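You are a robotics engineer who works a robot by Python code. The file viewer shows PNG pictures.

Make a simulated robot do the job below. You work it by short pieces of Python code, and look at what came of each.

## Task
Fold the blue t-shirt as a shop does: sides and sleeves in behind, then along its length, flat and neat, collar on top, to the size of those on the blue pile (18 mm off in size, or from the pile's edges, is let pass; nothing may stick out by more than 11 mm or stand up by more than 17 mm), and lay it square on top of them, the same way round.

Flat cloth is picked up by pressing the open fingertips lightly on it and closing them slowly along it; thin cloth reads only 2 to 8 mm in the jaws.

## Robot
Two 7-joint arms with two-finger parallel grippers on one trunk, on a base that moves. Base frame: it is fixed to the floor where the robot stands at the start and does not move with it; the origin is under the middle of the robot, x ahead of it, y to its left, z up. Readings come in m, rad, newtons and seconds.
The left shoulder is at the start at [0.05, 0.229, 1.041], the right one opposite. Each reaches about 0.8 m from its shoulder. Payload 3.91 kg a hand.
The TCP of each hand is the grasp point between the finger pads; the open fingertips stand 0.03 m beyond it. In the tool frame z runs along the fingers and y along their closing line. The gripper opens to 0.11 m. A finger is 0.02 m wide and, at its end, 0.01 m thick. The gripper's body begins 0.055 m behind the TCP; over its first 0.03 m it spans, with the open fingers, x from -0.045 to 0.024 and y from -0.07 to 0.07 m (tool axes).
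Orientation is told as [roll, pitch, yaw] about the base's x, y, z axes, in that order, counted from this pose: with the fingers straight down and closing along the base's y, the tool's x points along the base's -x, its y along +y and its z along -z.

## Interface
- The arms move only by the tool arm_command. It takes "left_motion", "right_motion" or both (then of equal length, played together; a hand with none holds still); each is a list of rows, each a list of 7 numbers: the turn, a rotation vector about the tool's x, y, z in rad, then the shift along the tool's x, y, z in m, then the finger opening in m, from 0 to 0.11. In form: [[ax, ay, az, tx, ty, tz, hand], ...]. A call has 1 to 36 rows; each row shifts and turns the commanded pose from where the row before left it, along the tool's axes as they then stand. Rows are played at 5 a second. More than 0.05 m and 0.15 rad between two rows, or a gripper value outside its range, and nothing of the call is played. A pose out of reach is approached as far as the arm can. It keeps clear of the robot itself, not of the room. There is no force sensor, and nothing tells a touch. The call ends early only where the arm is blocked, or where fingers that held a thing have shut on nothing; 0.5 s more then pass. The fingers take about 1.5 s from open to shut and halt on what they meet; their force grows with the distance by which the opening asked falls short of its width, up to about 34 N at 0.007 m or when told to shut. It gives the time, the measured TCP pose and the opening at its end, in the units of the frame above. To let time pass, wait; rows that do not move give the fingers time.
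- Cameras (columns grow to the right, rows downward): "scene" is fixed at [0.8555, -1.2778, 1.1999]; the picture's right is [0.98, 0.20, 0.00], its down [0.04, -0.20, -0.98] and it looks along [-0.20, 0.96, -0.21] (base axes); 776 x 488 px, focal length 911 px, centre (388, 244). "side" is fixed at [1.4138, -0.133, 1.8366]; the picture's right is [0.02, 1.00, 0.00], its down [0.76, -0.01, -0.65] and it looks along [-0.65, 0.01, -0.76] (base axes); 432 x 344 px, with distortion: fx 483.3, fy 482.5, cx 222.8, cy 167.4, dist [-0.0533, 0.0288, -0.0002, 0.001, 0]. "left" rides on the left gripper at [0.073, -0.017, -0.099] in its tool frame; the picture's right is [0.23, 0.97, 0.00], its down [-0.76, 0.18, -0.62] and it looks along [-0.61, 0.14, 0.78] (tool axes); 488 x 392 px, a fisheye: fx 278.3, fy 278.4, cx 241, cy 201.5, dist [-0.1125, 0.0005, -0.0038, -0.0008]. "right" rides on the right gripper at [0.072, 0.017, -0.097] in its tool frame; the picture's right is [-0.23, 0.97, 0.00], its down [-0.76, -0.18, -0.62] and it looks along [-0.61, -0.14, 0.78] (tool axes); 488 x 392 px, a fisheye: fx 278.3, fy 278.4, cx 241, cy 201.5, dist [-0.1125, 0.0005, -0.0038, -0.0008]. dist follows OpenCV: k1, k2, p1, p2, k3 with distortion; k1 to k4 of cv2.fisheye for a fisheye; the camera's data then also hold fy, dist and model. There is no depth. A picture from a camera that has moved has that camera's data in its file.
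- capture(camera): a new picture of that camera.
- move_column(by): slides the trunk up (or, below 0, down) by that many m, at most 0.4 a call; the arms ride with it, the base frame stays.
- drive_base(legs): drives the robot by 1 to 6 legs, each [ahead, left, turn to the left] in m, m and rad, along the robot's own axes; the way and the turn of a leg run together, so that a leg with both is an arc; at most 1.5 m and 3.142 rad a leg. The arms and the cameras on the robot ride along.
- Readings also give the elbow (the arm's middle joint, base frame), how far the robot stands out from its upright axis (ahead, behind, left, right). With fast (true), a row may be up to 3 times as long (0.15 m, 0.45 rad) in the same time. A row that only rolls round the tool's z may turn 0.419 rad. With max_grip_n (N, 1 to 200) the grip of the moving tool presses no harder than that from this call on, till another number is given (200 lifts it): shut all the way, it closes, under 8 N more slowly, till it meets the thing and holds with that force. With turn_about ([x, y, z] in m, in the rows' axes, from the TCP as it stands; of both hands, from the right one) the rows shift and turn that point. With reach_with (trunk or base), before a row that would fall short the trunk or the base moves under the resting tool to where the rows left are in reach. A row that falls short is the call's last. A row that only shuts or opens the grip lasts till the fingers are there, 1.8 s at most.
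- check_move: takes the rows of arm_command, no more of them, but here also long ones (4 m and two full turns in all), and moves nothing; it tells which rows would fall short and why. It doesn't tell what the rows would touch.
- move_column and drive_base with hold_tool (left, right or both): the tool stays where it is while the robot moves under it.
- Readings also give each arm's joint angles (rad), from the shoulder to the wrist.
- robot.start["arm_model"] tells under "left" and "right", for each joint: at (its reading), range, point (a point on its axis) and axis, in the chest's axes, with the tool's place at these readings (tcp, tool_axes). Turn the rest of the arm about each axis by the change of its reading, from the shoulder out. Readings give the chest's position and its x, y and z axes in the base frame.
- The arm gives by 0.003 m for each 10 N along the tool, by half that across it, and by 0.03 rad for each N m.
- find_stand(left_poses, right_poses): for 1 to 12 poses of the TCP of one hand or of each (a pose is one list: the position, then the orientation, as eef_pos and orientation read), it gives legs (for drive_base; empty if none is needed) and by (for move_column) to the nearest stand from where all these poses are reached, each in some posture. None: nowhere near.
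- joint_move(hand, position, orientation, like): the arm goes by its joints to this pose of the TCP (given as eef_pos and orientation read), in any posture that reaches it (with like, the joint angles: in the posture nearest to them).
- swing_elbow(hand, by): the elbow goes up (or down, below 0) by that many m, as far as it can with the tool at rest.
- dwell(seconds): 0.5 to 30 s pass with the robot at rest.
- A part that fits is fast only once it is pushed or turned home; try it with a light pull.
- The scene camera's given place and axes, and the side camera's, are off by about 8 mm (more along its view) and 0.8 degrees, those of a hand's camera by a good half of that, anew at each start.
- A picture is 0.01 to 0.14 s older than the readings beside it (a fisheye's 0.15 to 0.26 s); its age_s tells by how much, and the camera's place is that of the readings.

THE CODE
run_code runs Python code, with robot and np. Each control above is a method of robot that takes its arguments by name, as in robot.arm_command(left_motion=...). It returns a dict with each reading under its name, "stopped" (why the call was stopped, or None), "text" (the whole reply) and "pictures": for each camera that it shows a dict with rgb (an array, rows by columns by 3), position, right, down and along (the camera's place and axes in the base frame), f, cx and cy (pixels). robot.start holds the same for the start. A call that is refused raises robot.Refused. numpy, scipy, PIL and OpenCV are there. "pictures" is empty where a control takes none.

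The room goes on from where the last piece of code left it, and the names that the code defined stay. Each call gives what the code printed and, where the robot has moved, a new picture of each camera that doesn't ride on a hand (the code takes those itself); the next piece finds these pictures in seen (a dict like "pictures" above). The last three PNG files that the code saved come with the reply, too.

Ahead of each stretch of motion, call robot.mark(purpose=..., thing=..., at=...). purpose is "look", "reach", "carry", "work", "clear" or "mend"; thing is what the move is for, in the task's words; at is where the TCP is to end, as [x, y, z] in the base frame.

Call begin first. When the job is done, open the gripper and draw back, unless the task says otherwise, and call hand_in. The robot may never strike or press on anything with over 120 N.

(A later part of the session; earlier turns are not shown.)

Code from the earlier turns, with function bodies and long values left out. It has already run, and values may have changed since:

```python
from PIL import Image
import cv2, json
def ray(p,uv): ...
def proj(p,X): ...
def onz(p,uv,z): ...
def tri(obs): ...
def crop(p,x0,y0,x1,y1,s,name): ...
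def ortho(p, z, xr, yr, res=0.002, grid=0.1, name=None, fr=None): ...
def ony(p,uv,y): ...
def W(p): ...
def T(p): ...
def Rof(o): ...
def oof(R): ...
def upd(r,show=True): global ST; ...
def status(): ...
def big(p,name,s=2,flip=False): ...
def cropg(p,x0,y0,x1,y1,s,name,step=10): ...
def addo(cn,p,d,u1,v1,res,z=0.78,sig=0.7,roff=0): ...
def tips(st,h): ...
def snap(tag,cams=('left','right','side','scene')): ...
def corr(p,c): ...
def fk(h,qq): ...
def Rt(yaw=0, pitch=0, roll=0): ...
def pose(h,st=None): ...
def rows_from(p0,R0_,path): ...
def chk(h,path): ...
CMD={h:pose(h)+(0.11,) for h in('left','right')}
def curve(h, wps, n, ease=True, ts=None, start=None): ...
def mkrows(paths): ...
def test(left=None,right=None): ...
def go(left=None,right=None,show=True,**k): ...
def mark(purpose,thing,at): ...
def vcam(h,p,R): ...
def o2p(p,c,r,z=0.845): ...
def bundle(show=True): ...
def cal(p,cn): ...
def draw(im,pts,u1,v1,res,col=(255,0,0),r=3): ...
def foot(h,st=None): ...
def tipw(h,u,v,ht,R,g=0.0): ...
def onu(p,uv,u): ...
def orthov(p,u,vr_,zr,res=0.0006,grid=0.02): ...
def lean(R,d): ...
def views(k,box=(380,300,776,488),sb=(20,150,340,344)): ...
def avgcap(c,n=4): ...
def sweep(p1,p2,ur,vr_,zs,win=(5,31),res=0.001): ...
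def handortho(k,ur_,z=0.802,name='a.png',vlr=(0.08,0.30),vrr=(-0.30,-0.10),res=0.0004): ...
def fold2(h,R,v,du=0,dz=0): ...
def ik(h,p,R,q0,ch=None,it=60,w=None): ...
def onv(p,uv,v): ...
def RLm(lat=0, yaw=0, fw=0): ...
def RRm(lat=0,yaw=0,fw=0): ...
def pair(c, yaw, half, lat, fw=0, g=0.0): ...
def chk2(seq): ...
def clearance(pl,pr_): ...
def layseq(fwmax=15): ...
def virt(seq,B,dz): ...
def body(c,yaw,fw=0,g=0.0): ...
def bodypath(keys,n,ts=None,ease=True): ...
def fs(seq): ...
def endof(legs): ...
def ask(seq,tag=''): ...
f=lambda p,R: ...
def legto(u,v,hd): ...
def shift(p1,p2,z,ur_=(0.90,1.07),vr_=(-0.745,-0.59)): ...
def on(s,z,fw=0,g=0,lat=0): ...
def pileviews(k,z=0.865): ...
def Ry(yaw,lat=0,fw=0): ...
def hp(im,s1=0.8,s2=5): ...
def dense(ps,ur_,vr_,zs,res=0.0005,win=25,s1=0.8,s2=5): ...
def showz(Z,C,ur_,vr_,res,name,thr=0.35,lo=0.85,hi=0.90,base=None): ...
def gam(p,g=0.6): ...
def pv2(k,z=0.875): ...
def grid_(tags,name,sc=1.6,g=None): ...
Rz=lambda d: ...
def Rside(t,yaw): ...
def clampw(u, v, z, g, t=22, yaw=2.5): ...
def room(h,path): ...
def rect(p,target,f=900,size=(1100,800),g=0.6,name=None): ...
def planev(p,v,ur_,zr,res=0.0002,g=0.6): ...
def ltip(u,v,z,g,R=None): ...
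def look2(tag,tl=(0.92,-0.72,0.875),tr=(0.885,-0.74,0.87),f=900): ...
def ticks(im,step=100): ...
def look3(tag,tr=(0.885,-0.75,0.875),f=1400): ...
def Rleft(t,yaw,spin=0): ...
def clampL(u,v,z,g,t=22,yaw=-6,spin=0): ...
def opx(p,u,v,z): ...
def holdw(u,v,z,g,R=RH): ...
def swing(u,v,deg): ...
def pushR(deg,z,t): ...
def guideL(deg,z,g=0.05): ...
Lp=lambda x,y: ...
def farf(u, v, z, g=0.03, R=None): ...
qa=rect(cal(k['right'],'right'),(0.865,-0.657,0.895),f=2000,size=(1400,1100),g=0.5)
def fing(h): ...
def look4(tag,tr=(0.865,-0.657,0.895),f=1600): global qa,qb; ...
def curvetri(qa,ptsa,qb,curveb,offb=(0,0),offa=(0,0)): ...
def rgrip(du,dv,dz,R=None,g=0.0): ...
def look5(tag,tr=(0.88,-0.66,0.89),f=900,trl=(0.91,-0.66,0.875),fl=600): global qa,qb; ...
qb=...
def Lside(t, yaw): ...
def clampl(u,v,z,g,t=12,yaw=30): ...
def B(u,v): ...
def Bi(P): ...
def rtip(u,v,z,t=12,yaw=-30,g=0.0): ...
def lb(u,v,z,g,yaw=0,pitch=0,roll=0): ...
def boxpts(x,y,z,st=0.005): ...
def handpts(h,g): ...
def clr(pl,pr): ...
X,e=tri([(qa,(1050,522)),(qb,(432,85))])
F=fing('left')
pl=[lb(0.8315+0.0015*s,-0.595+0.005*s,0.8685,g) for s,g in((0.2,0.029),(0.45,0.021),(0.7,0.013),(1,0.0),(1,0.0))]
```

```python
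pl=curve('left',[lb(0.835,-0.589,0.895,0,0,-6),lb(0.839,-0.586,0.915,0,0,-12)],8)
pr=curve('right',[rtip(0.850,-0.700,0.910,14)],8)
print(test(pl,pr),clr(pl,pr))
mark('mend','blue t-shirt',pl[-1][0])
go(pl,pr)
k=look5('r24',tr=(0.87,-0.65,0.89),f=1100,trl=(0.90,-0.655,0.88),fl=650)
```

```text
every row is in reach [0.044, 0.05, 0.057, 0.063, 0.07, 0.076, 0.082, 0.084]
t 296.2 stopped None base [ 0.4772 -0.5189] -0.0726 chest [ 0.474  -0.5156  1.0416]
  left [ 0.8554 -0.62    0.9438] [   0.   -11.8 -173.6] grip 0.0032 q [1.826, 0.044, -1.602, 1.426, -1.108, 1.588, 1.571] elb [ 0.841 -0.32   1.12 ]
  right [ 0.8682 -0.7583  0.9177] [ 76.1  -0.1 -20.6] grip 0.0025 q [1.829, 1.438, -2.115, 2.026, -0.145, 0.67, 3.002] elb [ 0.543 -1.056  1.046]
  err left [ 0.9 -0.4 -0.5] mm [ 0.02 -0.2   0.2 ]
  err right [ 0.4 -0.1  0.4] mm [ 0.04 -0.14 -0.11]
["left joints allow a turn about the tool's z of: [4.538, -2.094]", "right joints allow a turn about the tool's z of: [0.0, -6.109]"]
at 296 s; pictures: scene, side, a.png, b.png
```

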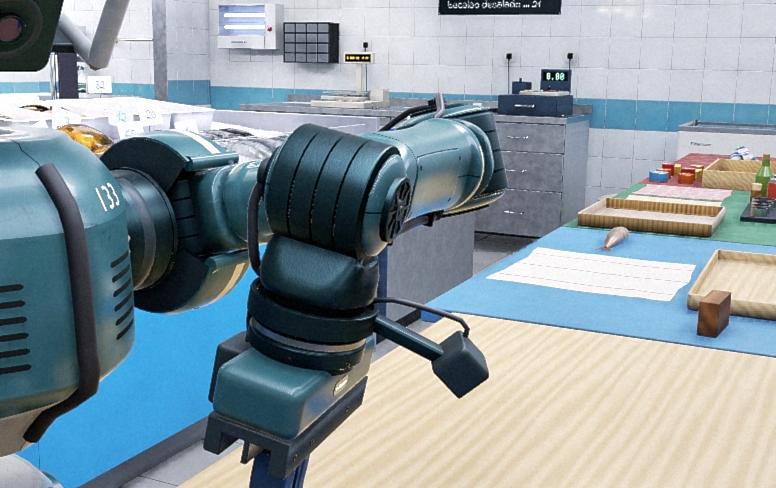

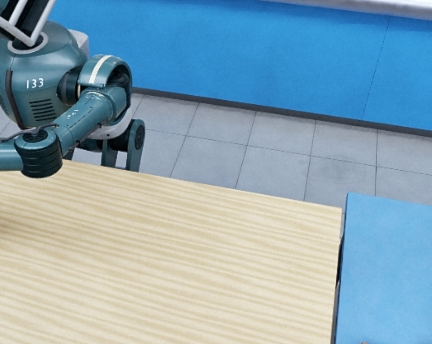

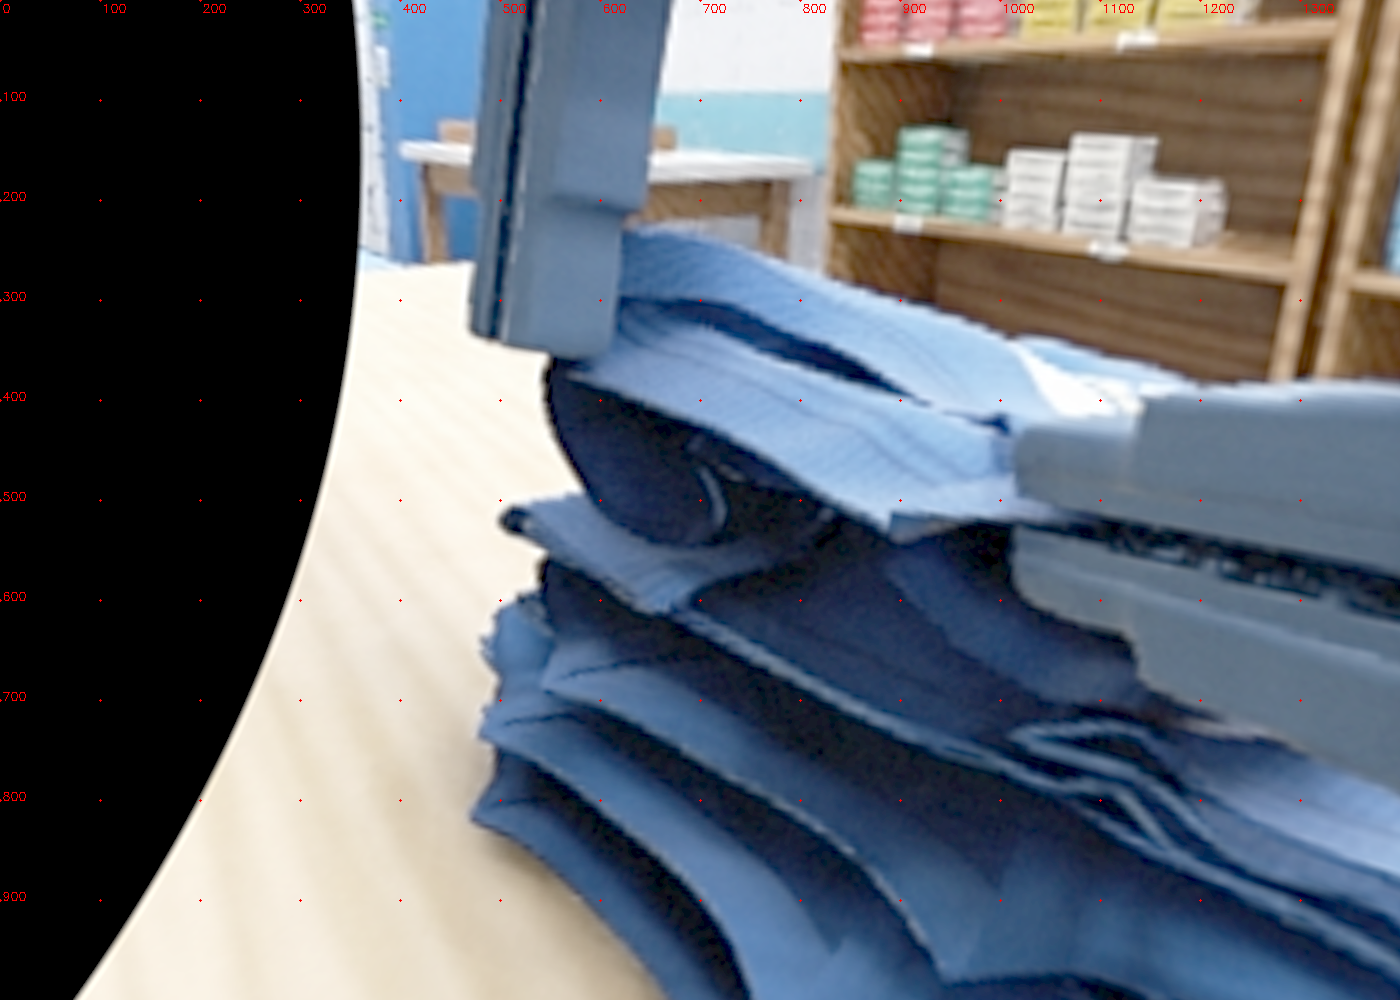

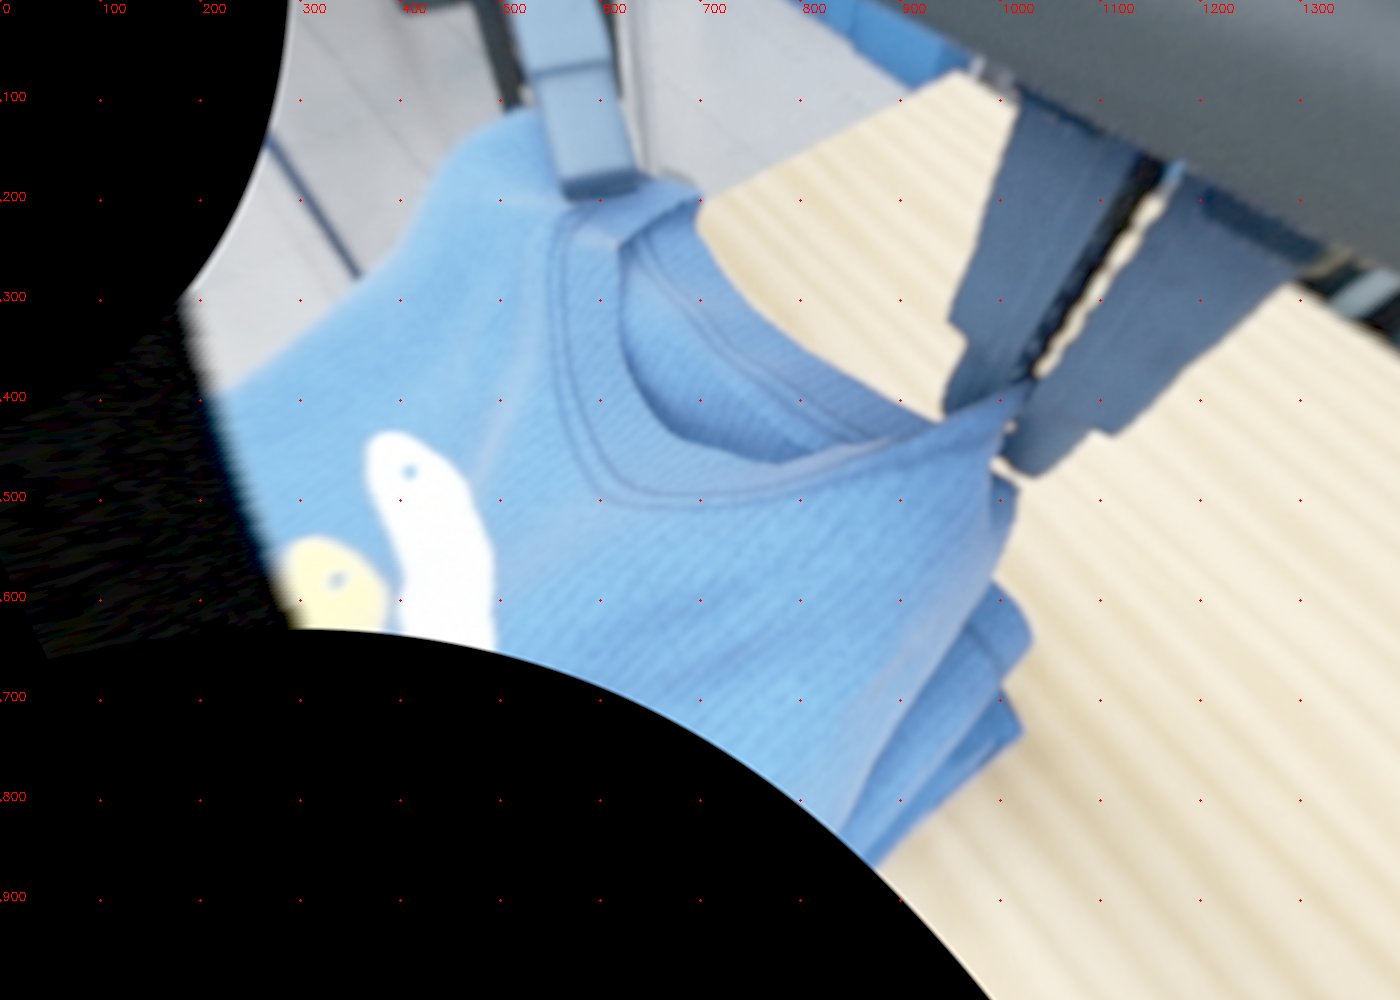

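```python
def bright(c,tr,f,g=0.33,n=24,name='a.png',size=(1400,900)):
    ims=[robot.capture(camera=c)['pictures'][c] for _ in range(n)]
    p=dict(ims[0]);p['rgb']=np.mean([i['rgb'].astype(np.float32) for i in ims],0).astype(np.float32)
    q=rect(cal(p,c),tr,f=f,size=size,g=1.0)
    cp=cal(p,c);xs,ys=np.meshgrid(np.arange(size[0])-size[0]/2,np.arange(size[1])-size[1]/2)
    X=q['position']+q['along']+xs[...,None]/f*q['right']+ys[...,None]/f*q['down'];uv=proj(cp,X).astype(np.float32)
    im=cv2.remap(p['rgb'],uv[...,0],uv[...,1],cv2.INTER_CUBIC);im=(255*(np.clip(im,0,255)/255.)**g).astype(np.uint8)
    q['rgb']=im;Image.fromarray(ticks(im)).save(name);return q
qz=bright('right',(0.885,-0.675,0.88),1900)
for nm,uv,z in[('Rfold',(450,160),0.893),('Rfold2',(400,250),0.885),('Rf3',(300,330),0.875),('Lloop',(1018,490),0.895),('Lf',(900,740),0.885),('hemc',(1033,640),0.868)]:
    print(nm,Bi(T(onz(qb,np.array(uv,float),z))))
```

```text
Rfold [ 0.8594 -0.7598  0.893 ]
Rfold2 [ 0.8891 -0.7485  0.885 ]
Rf3 [ 0.9251 -0.7542  0.875 ]
Lloop [ 0.8377 -0.5742  0.895 ]
Lf [ 0.8965 -0.5599  0.885 ]
hemc [ 0.8505 -0.5483  0.868 ]
at 296 s; pictures: a.png
```

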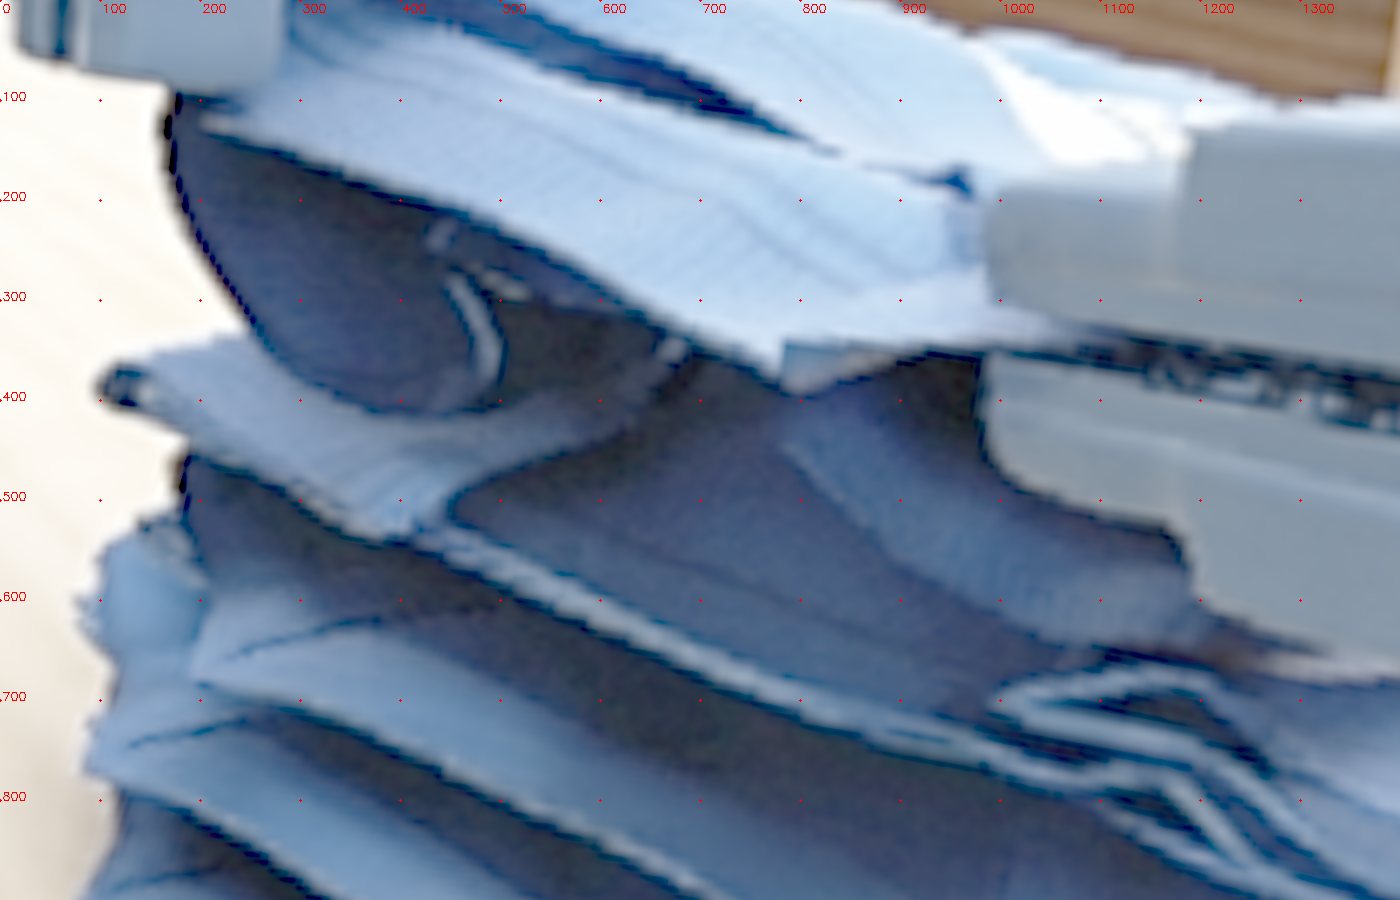

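```python
pl=curve('left',[lb(0.839,-0.585,0.93,0,0,-15)],7)
pr=curve('right',[rtip(0.853,-0.701,0.938,14)],7)
print(test(pl,pr),clr(pl,pr))
mark('mend','blue t-shirt',pr[-1][0])
go(pl,pr)
k=look5('r25',tr=(0.87,-0.67,0.90),f=1000,trl=(0.89,-0.665,0.89),fl=650)
```

```text
every row is in reach [0.084, 0.082, 0.081, 0.079, 0.078, 0.076, 0.075]
t 298.0 stopped None base [ 0.4772 -0.5189] -0.0726 chest [ 0.4741 -0.5155  1.0416]
  left [ 0.8569 -0.6179  0.9583] [   0.   -15.  -173.6] grip 0.0032 q [1.829, 0.044, -1.576, 1.377, -1.058, 1.635, 1.543] elb [ 0.84  -0.321  1.121]
  right [ 0.8709 -0.7584  0.9458] [ 76.   -0.1 -20.7] grip 0.0025 q [2.239, 1.407, -2.471, 2.037, -0.087, 0.679, 3.03] elb [ 0.542 -1.055  1.068]
  err left [ 1.   0.5 -0.7] mm [-0.    0.01  0.2 ]
  err right [0.  0.3 0.5] mm [-0.06 -0.1  -0.22]
["left joints allow a turn about the tool's z of: [4.538, -2.094]", "right joints allow a turn about the tool's z of: [0.0, -6.109]"]
at 298 s; pictures: scene, side, a.png, b.png
```

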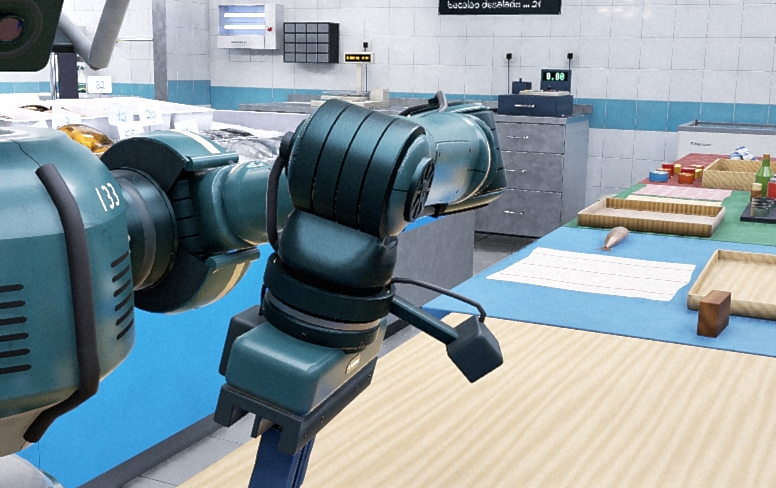

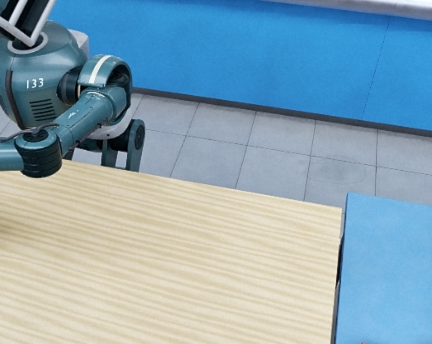

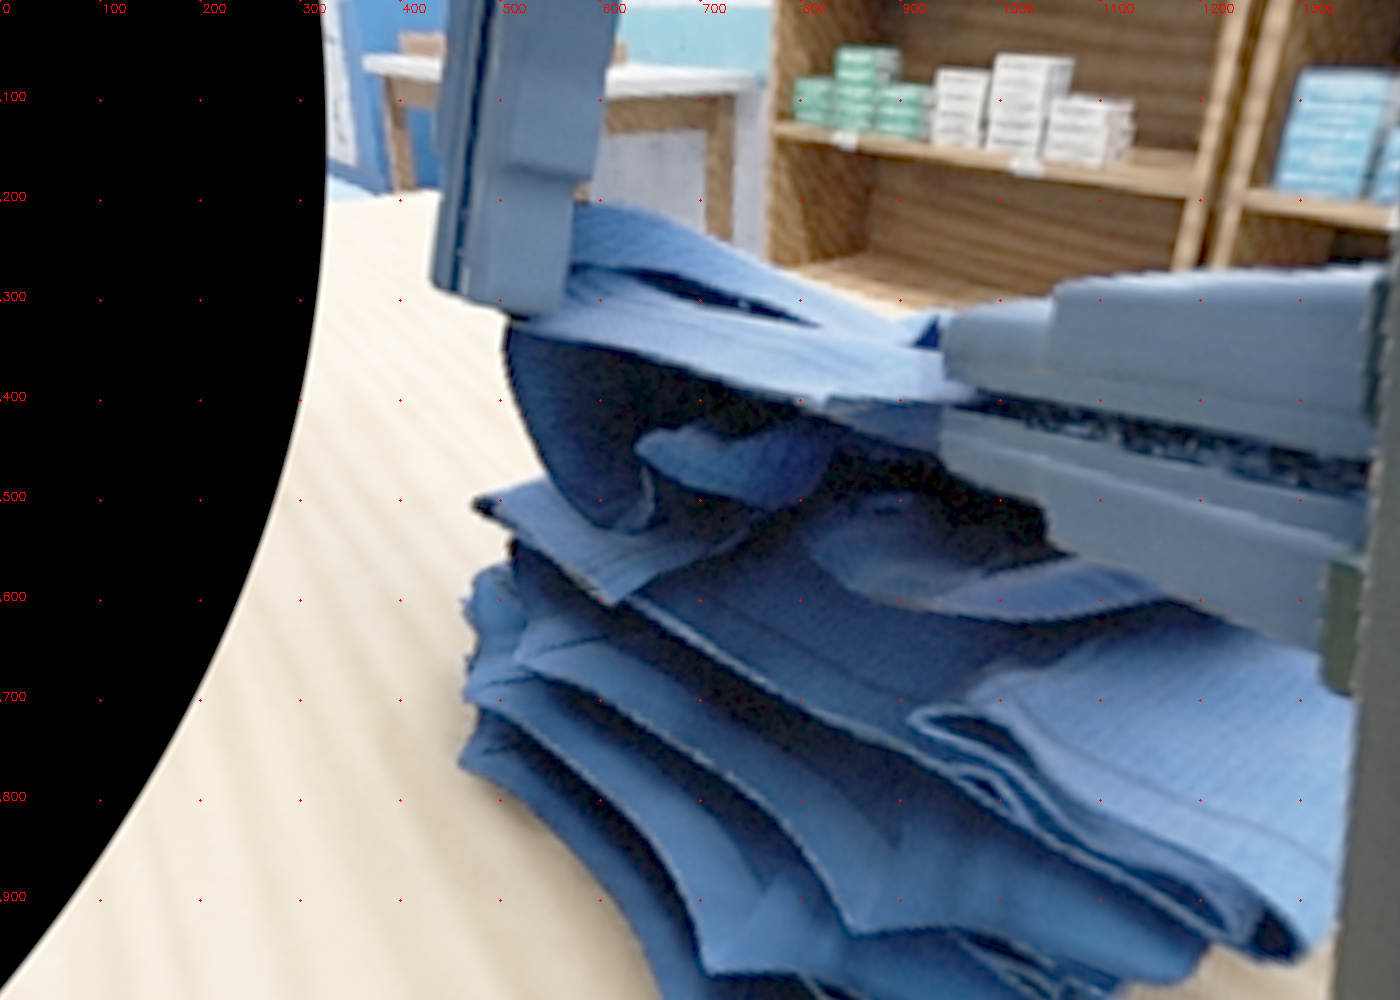

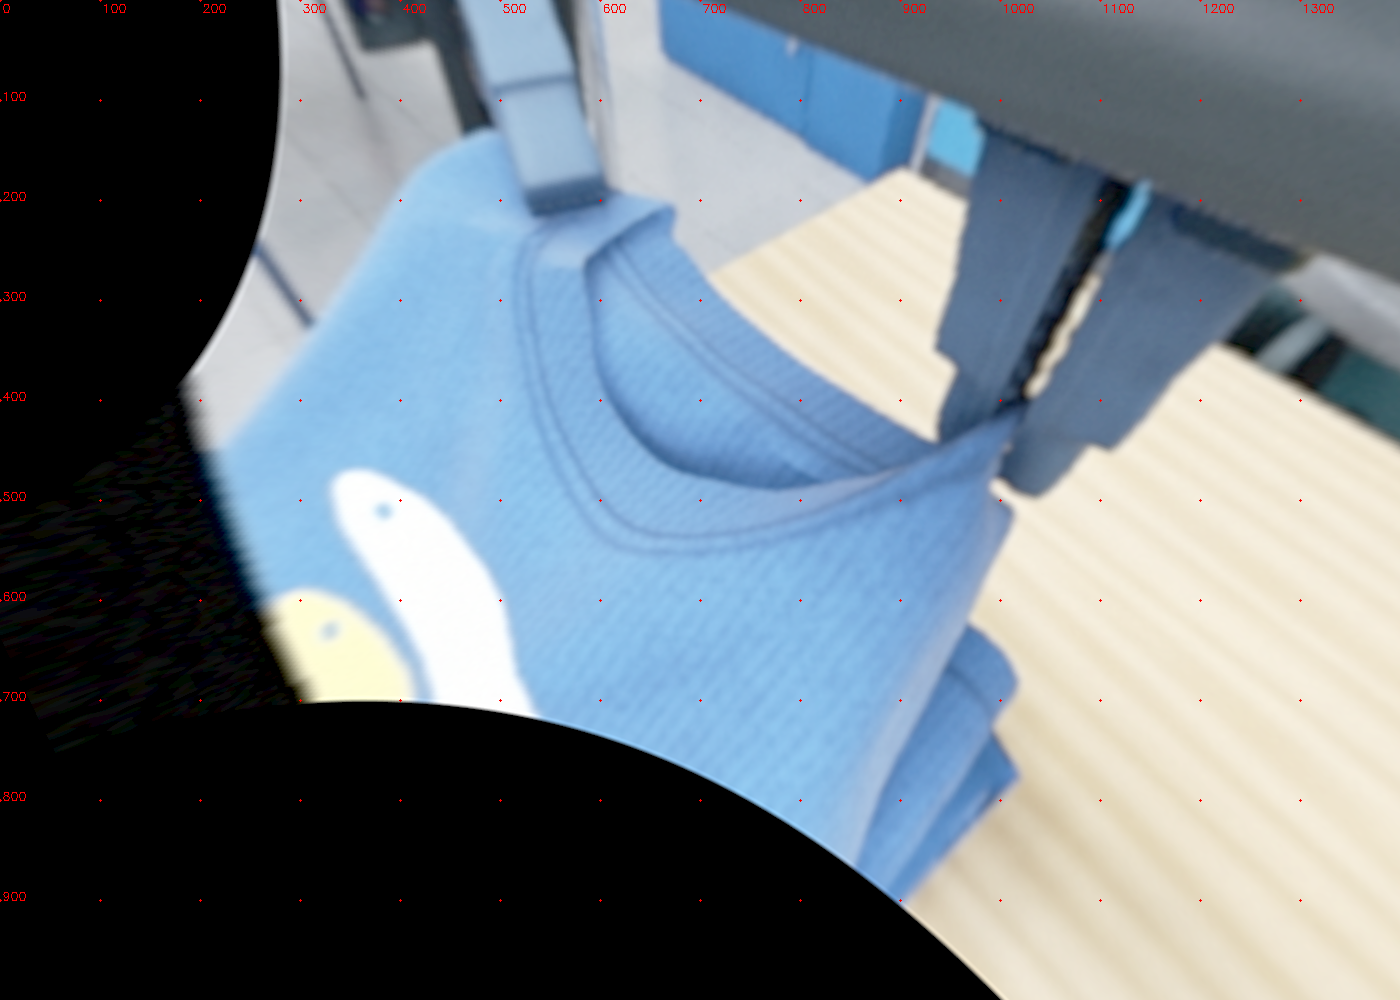

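```python
qz=bright('right',(0.895,-0.665,0.89),2200,g=0.36,n=30)
print(Bi(T(qz['position'])))
```

```text
[ 0.7224 -0.7695  0.9916]
at 298 s; pictures: a.png
```

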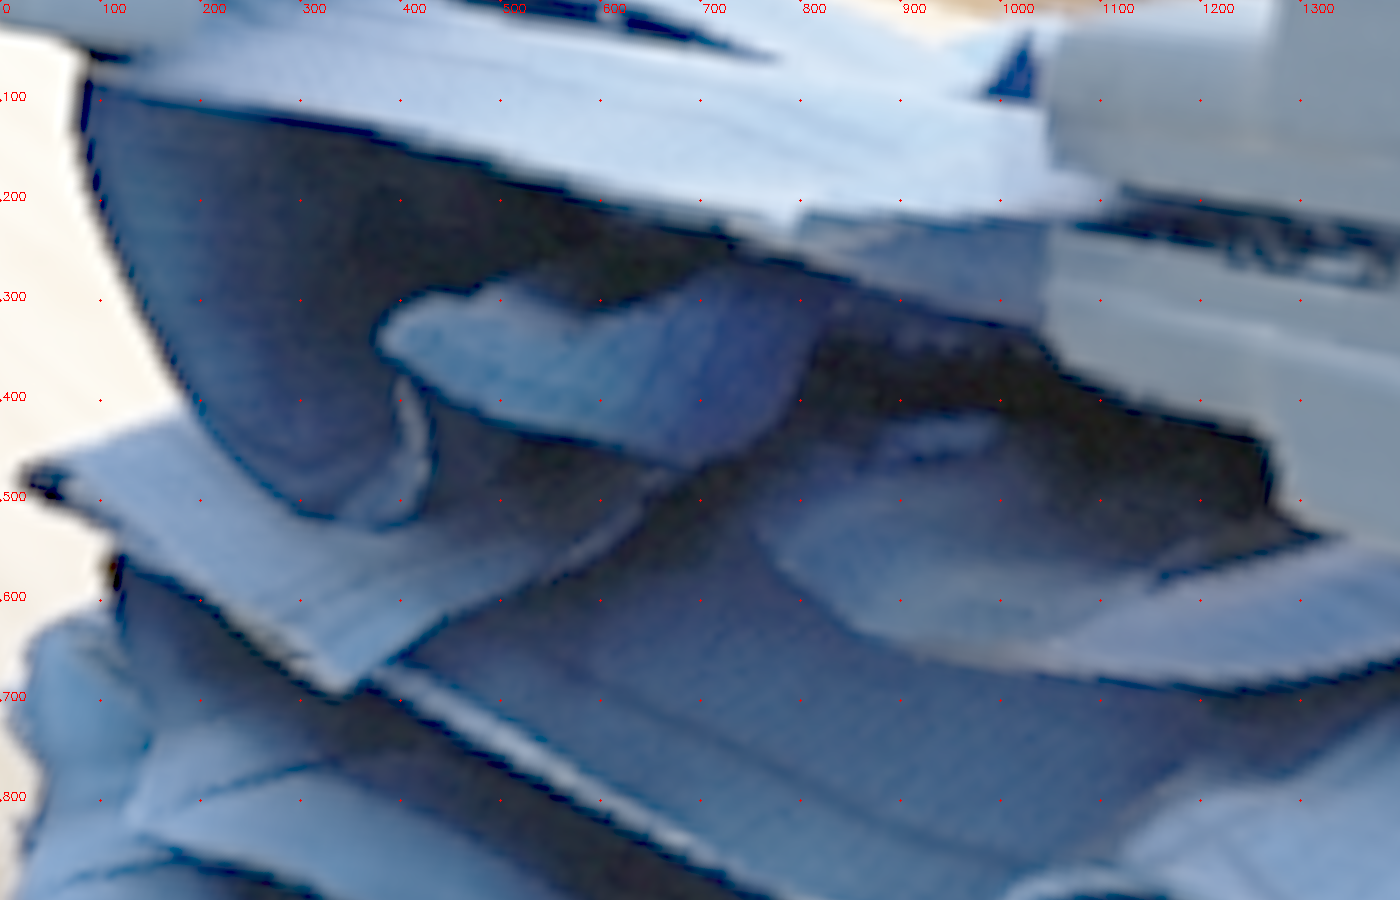

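```python
pl=curve('left',[lb(0.853,-0.575,0.952,0,0,-19),lb(0.864,-0.562,0.965,0,0,-22)],8)
pr=curve('right',[rtip(0.862,-0.674,0.942,14)],8)
print(test(pl,pr),clr(pl,pr))
def gd(pl,pr): return [round(float(np.linalg.norm((a[0]+0.03*a[1][:,2])-(b[0]+0.03*b[1][:,2]))),4) for a,b in zip(pl,pr)]
print(gd([CMD['left']]+pl,[CMD['right']]+pr))
mark('mend','blue t-shirt',pl[-1][0])
go(pl,pr)
k=look5('r26',tr=(0.87,-0.65,0.90),f=1100,trl=(0.89,-0.64,0.89),fl=650)
qa=bright('right',(0.885,-0.645,0.905),1400,g=0.4,n=16)
```

```text
every row is in reach [0.077, 0.08, 0.084, 0.086, 0.087, 0.089, 0.091, 0.092]
[0.1171, 0.1158, 0.1137, 0.1124, 0.1116, 0.1115, 0.1122, 0.1135, 0.1144]
t 300.4 stopped None base [ 0.4772 -0.5189] -0.0726 chest [ 0.474  -0.5156  1.0416]
  left [ 0.8806 -0.5918  0.9926] [  -0.3  -21.8 -173.4] grip 0.0032 q [1.833, 0.08, -1.532, 1.239, -0.962, 1.778, 1.436] elb [ 0.84  -0.309  1.123]
  right [ 0.8753 -0.7303  0.95  ] [ 76.1  -0.1 -20.6] grip 0.0025 q [2.19, 1.335, -2.424, 2.079, -0.017, 0.583, 2.998] elb [ 0.562 -1.051  1.079]
  err left [ 0.4 -0.6 -0.2] mm [ 0.28 -0.14  0.33]
  err right [-0.1  0.3  0.7] mm [ 0.04 -0.14 -0.11]
["left joints allow a turn about the tool's z of: [4.538, -2.094]", "right joints allow a turn about the tool's z of: [0.0, -6.283]"]
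at 300 s; pictures: scene, side, b.png, a.png
```

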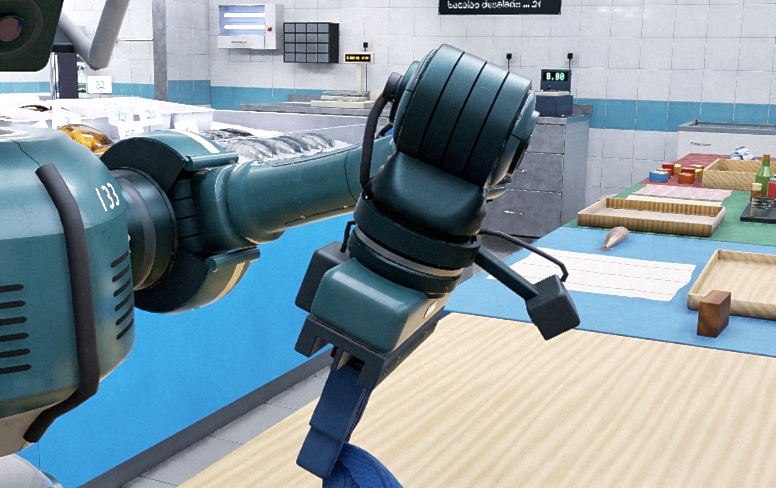

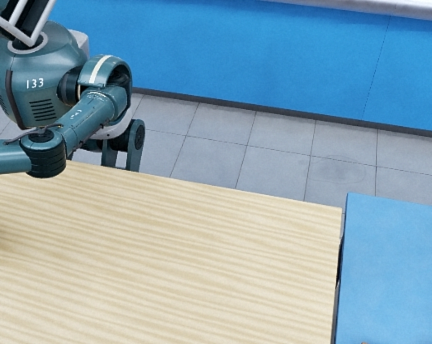

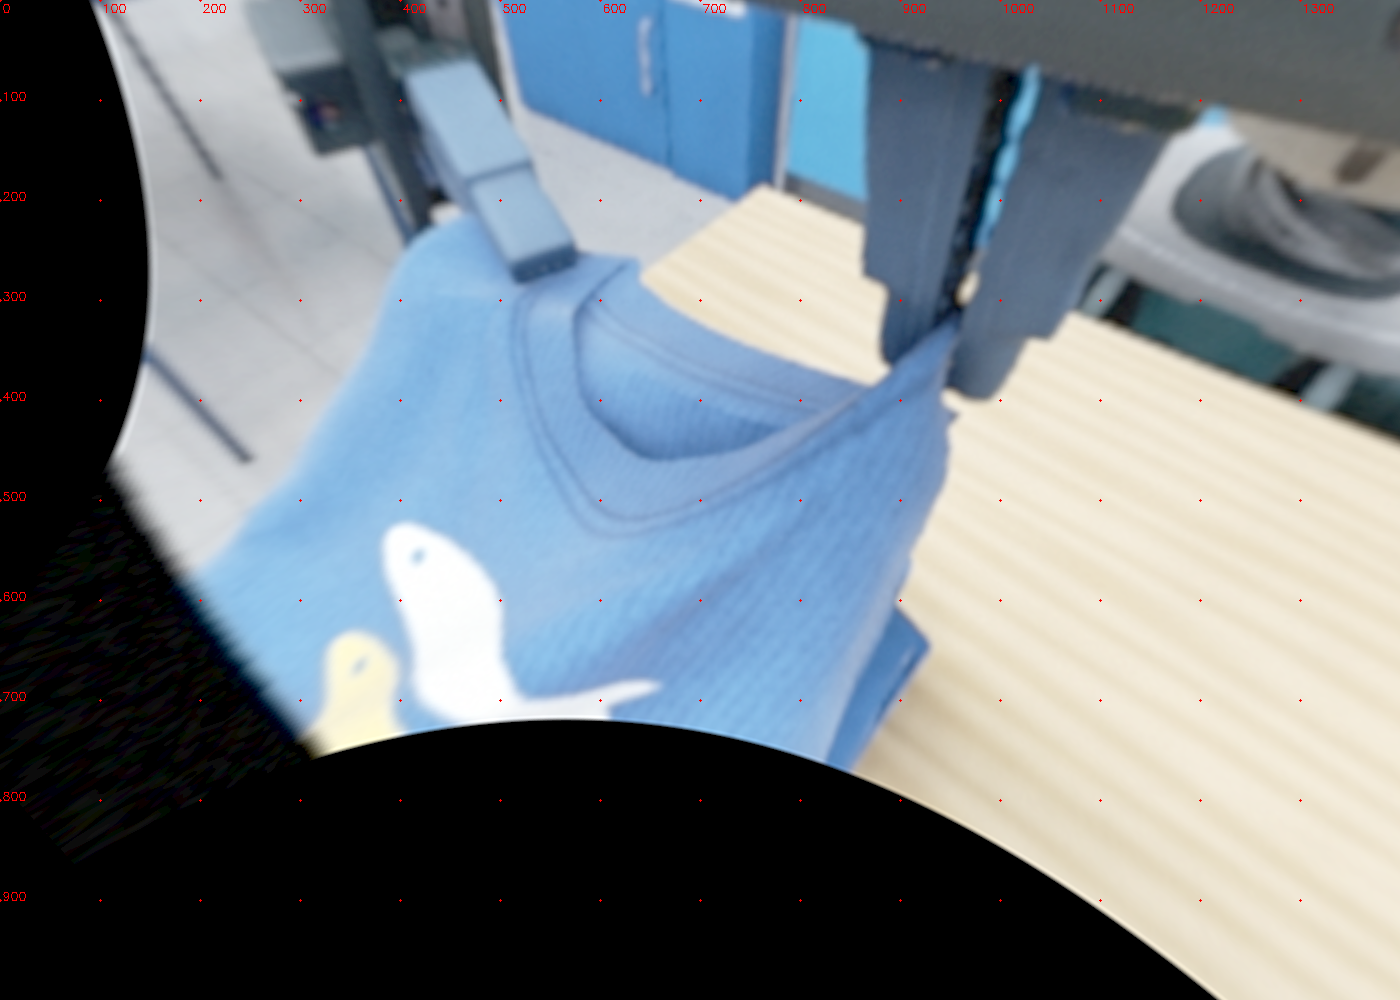

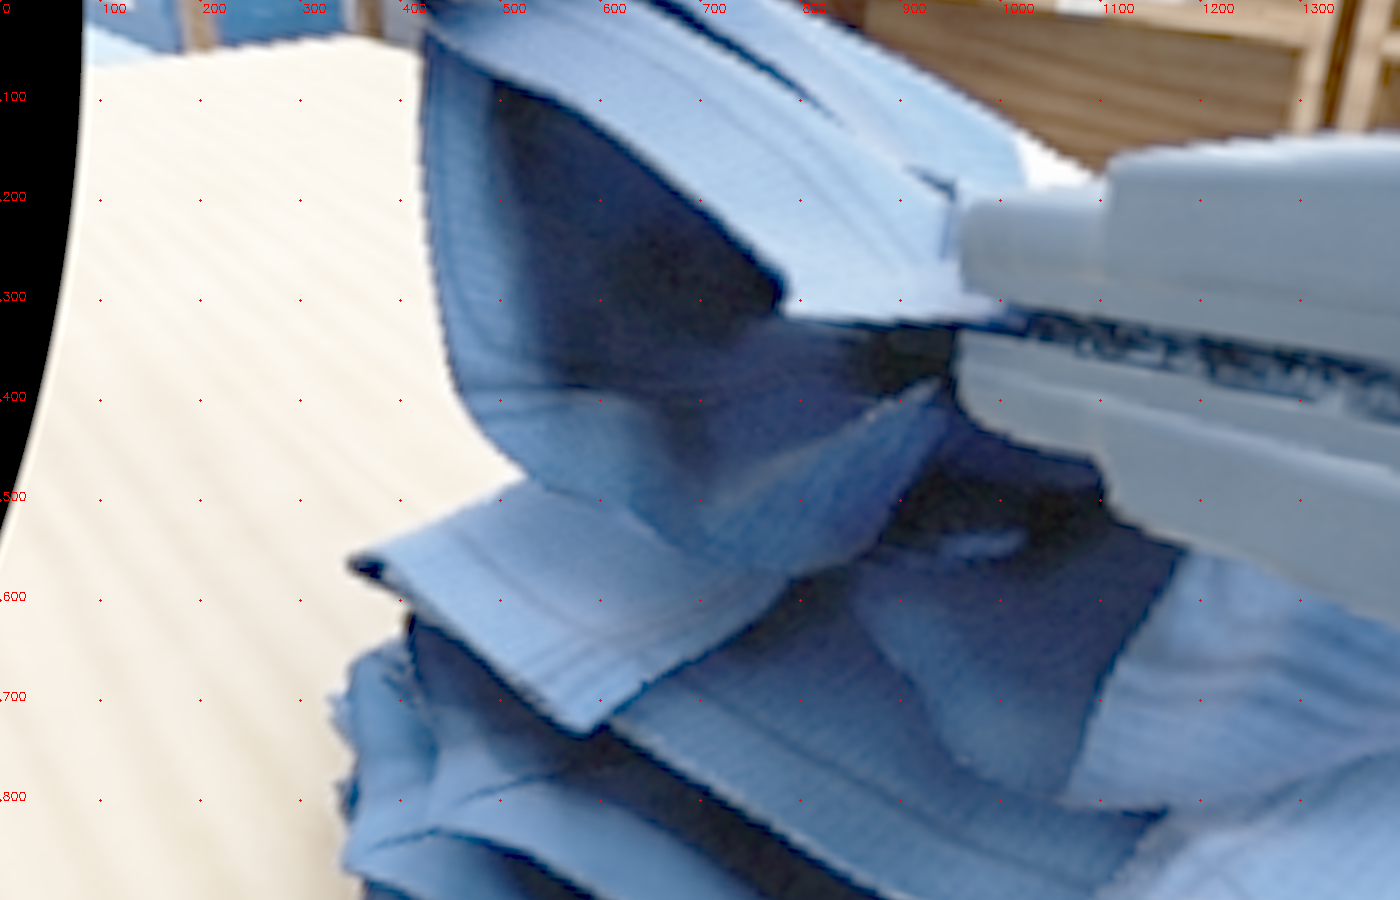

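```python
pl=curve('left',[lb(0.888,-0.558,0.988,0,0,-25),lb(0.912,-0.555,1.005,0,0,-27)],9)
for t_,yw in[(14,-30),(14,-25),(8,-30)]:
    pr=curve('right',[rtip(0.888,-0.671,0.972,t_,(yw-30)/2),rtip(0.915,-0.669,0.995,t_,yw)],9)
    print(t_,yw,test(pl,pr),min(clr(pl,pr)),max(gd(pl,pr)))
```

```text
14 -30 every row is in reach 0.089 0.1145
14 -25 every row is in reach 0.089 0.1145
8 -30 every row is in reach 0.09 0.1145
at 300 s; pictures: scene, side
```

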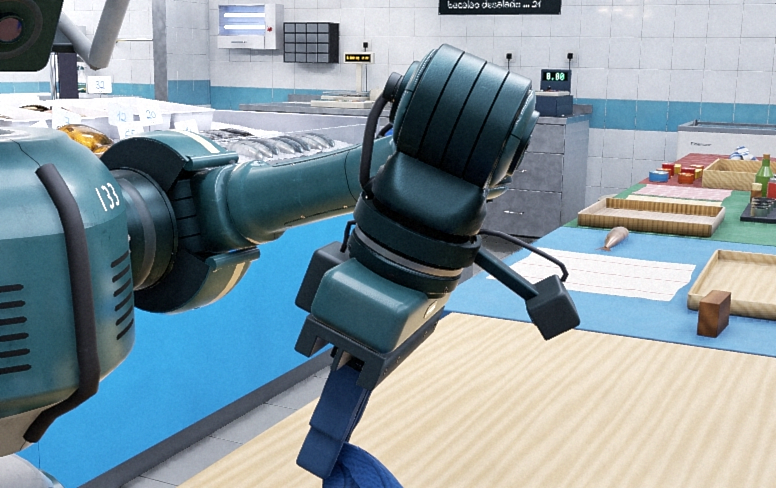

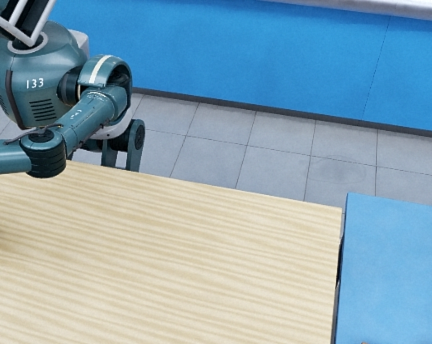

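```python
pr=curve('right',[rtip(0.888,-0.671,0.972,14,-30),rtip(0.915,-0.669,0.995,14,-30)],9)
mark('mend','blue t-shirt',pl[-1][0])
go(pl,pr)
k=look5('r27',tr=(0.91,-0.65,0.92),f=1100,trl=(0.92,-0.64,0.92),fl=550)
qa=bright('right',(0.925,-0.655,0.925),1100,g=0.45,n=12,size=(1400,1000))
```

```text
t 302.7 stopped None base [ 0.4772 -0.5189] -0.0726 chest [ 0.4741 -0.5157  1.0409]
  left [ 0.9288 -0.5767  1.0312] [   0.2  -26.9 -173.9] grip 0.0032 q [1.89, -0.007, -1.585, 0.867, -0.866, 1.958, 1.211] elb [ 0.833 -0.335  1.138]
  right [ 0.9274 -0.7169  1.0026] [ 76.   -0.1 -20.6] grip 0.0025 q [2.26, 1.127, -2.395, 1.92, 0.15, 0.618, 3.03] elb [ 0.607 -1.03   1.122]
  err left [ 0.1 -0.5 -0.5] mm [-0.14 -0.14 -0.  ]
  err right [ 0.6 -0.1  0.3] mm [-0.06 -0.1  -0.11]
["left joints allow a turn about the tool's z of: [4.189, -1.92]", "right joints allow a turn about the tool's z of: [0.0, -6.283]"]
at 303 s; pictures: scene, side, b.png, a.png
```

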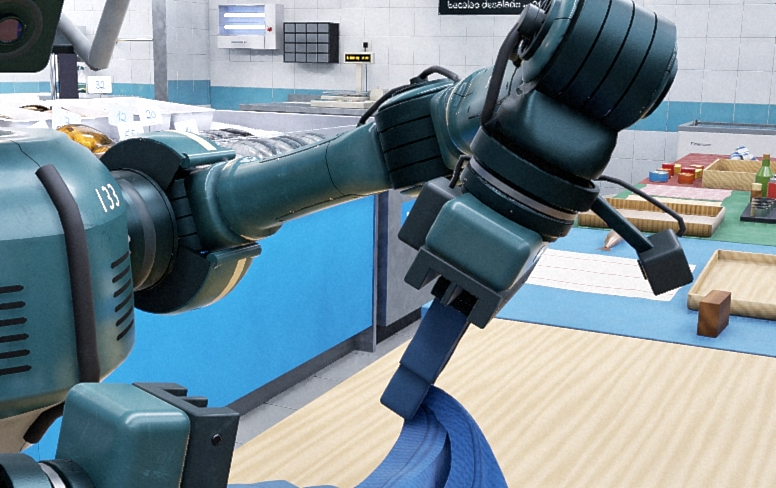

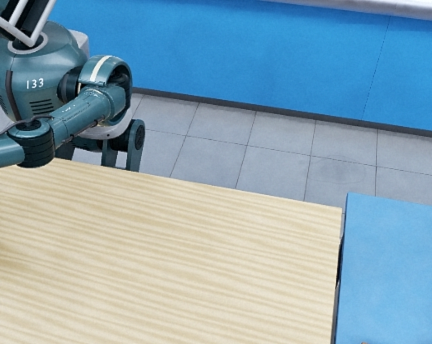

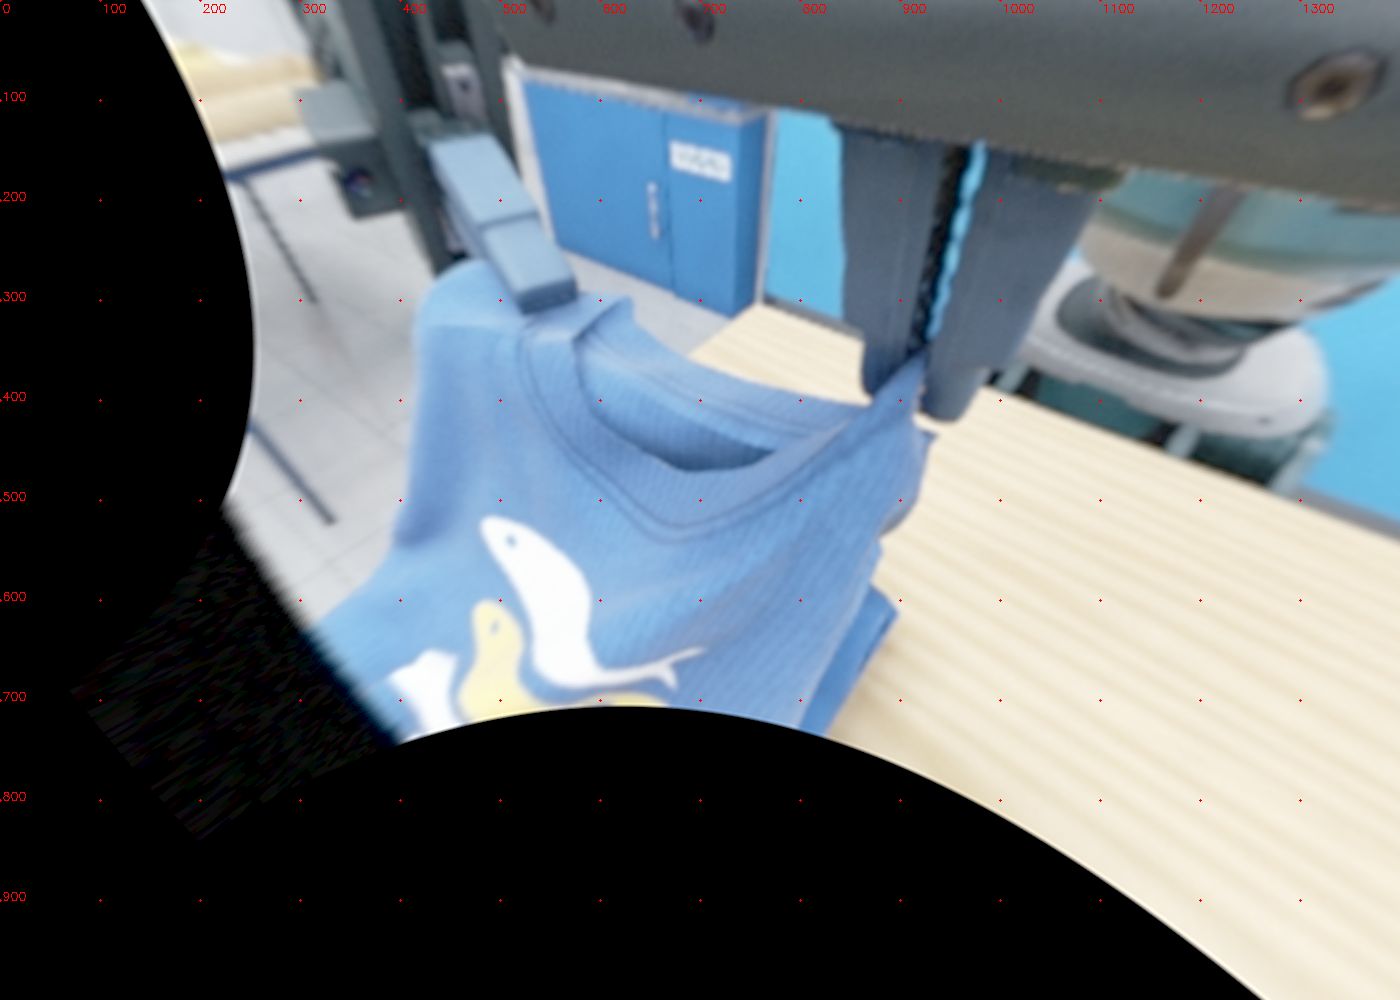

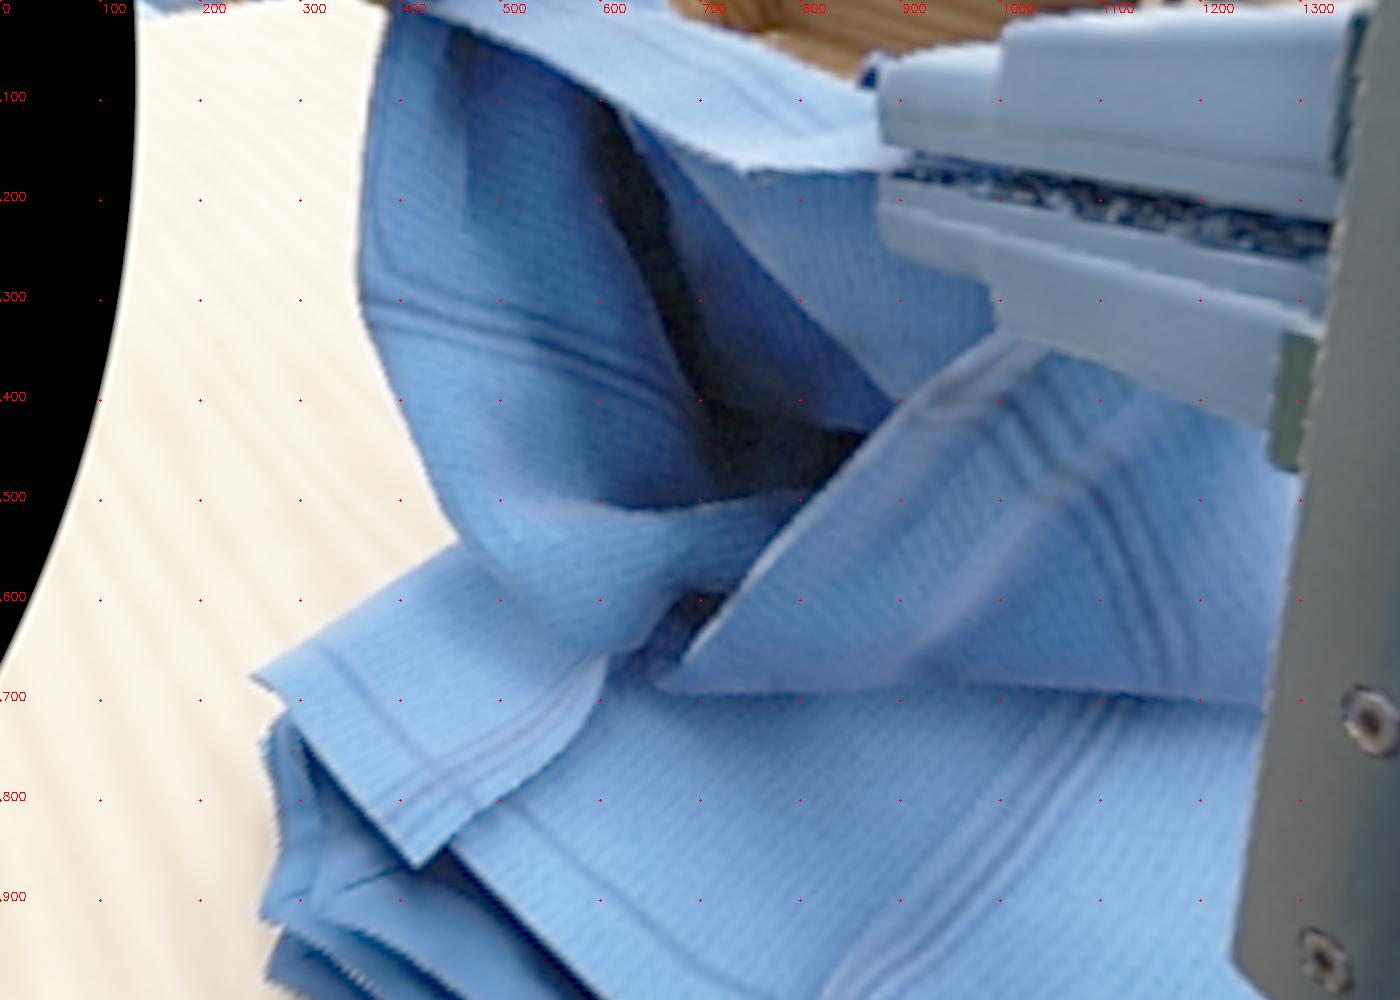

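```python
pl=curve('left',[lb(0.932,-0.575,1.025,0,0,-25),lb(0.955,-0.598,1.042,0,0,-18)],9)
pr=curve('right',[rtip(0.94,-0.690,1.022,14,-30),rtip(0.965,-0.713,1.045,14,-30)],9)
t=test(pl,pr);print(t,min(clr(pl,pr)),max(gd(pl,pr)))
```

```text
left hand would fall short: row 7, 8 (row 7: joint 3, 6 at its end (1 is at the shoulder); short by 0.008 m and 0.017 rad; the last pose is in reach with the trunk moved by 0.05 m; with reach_with the robot looks for a place from which the rows are in reach) 0.08 0.1155
at 303 s; pictures: scene, side
```

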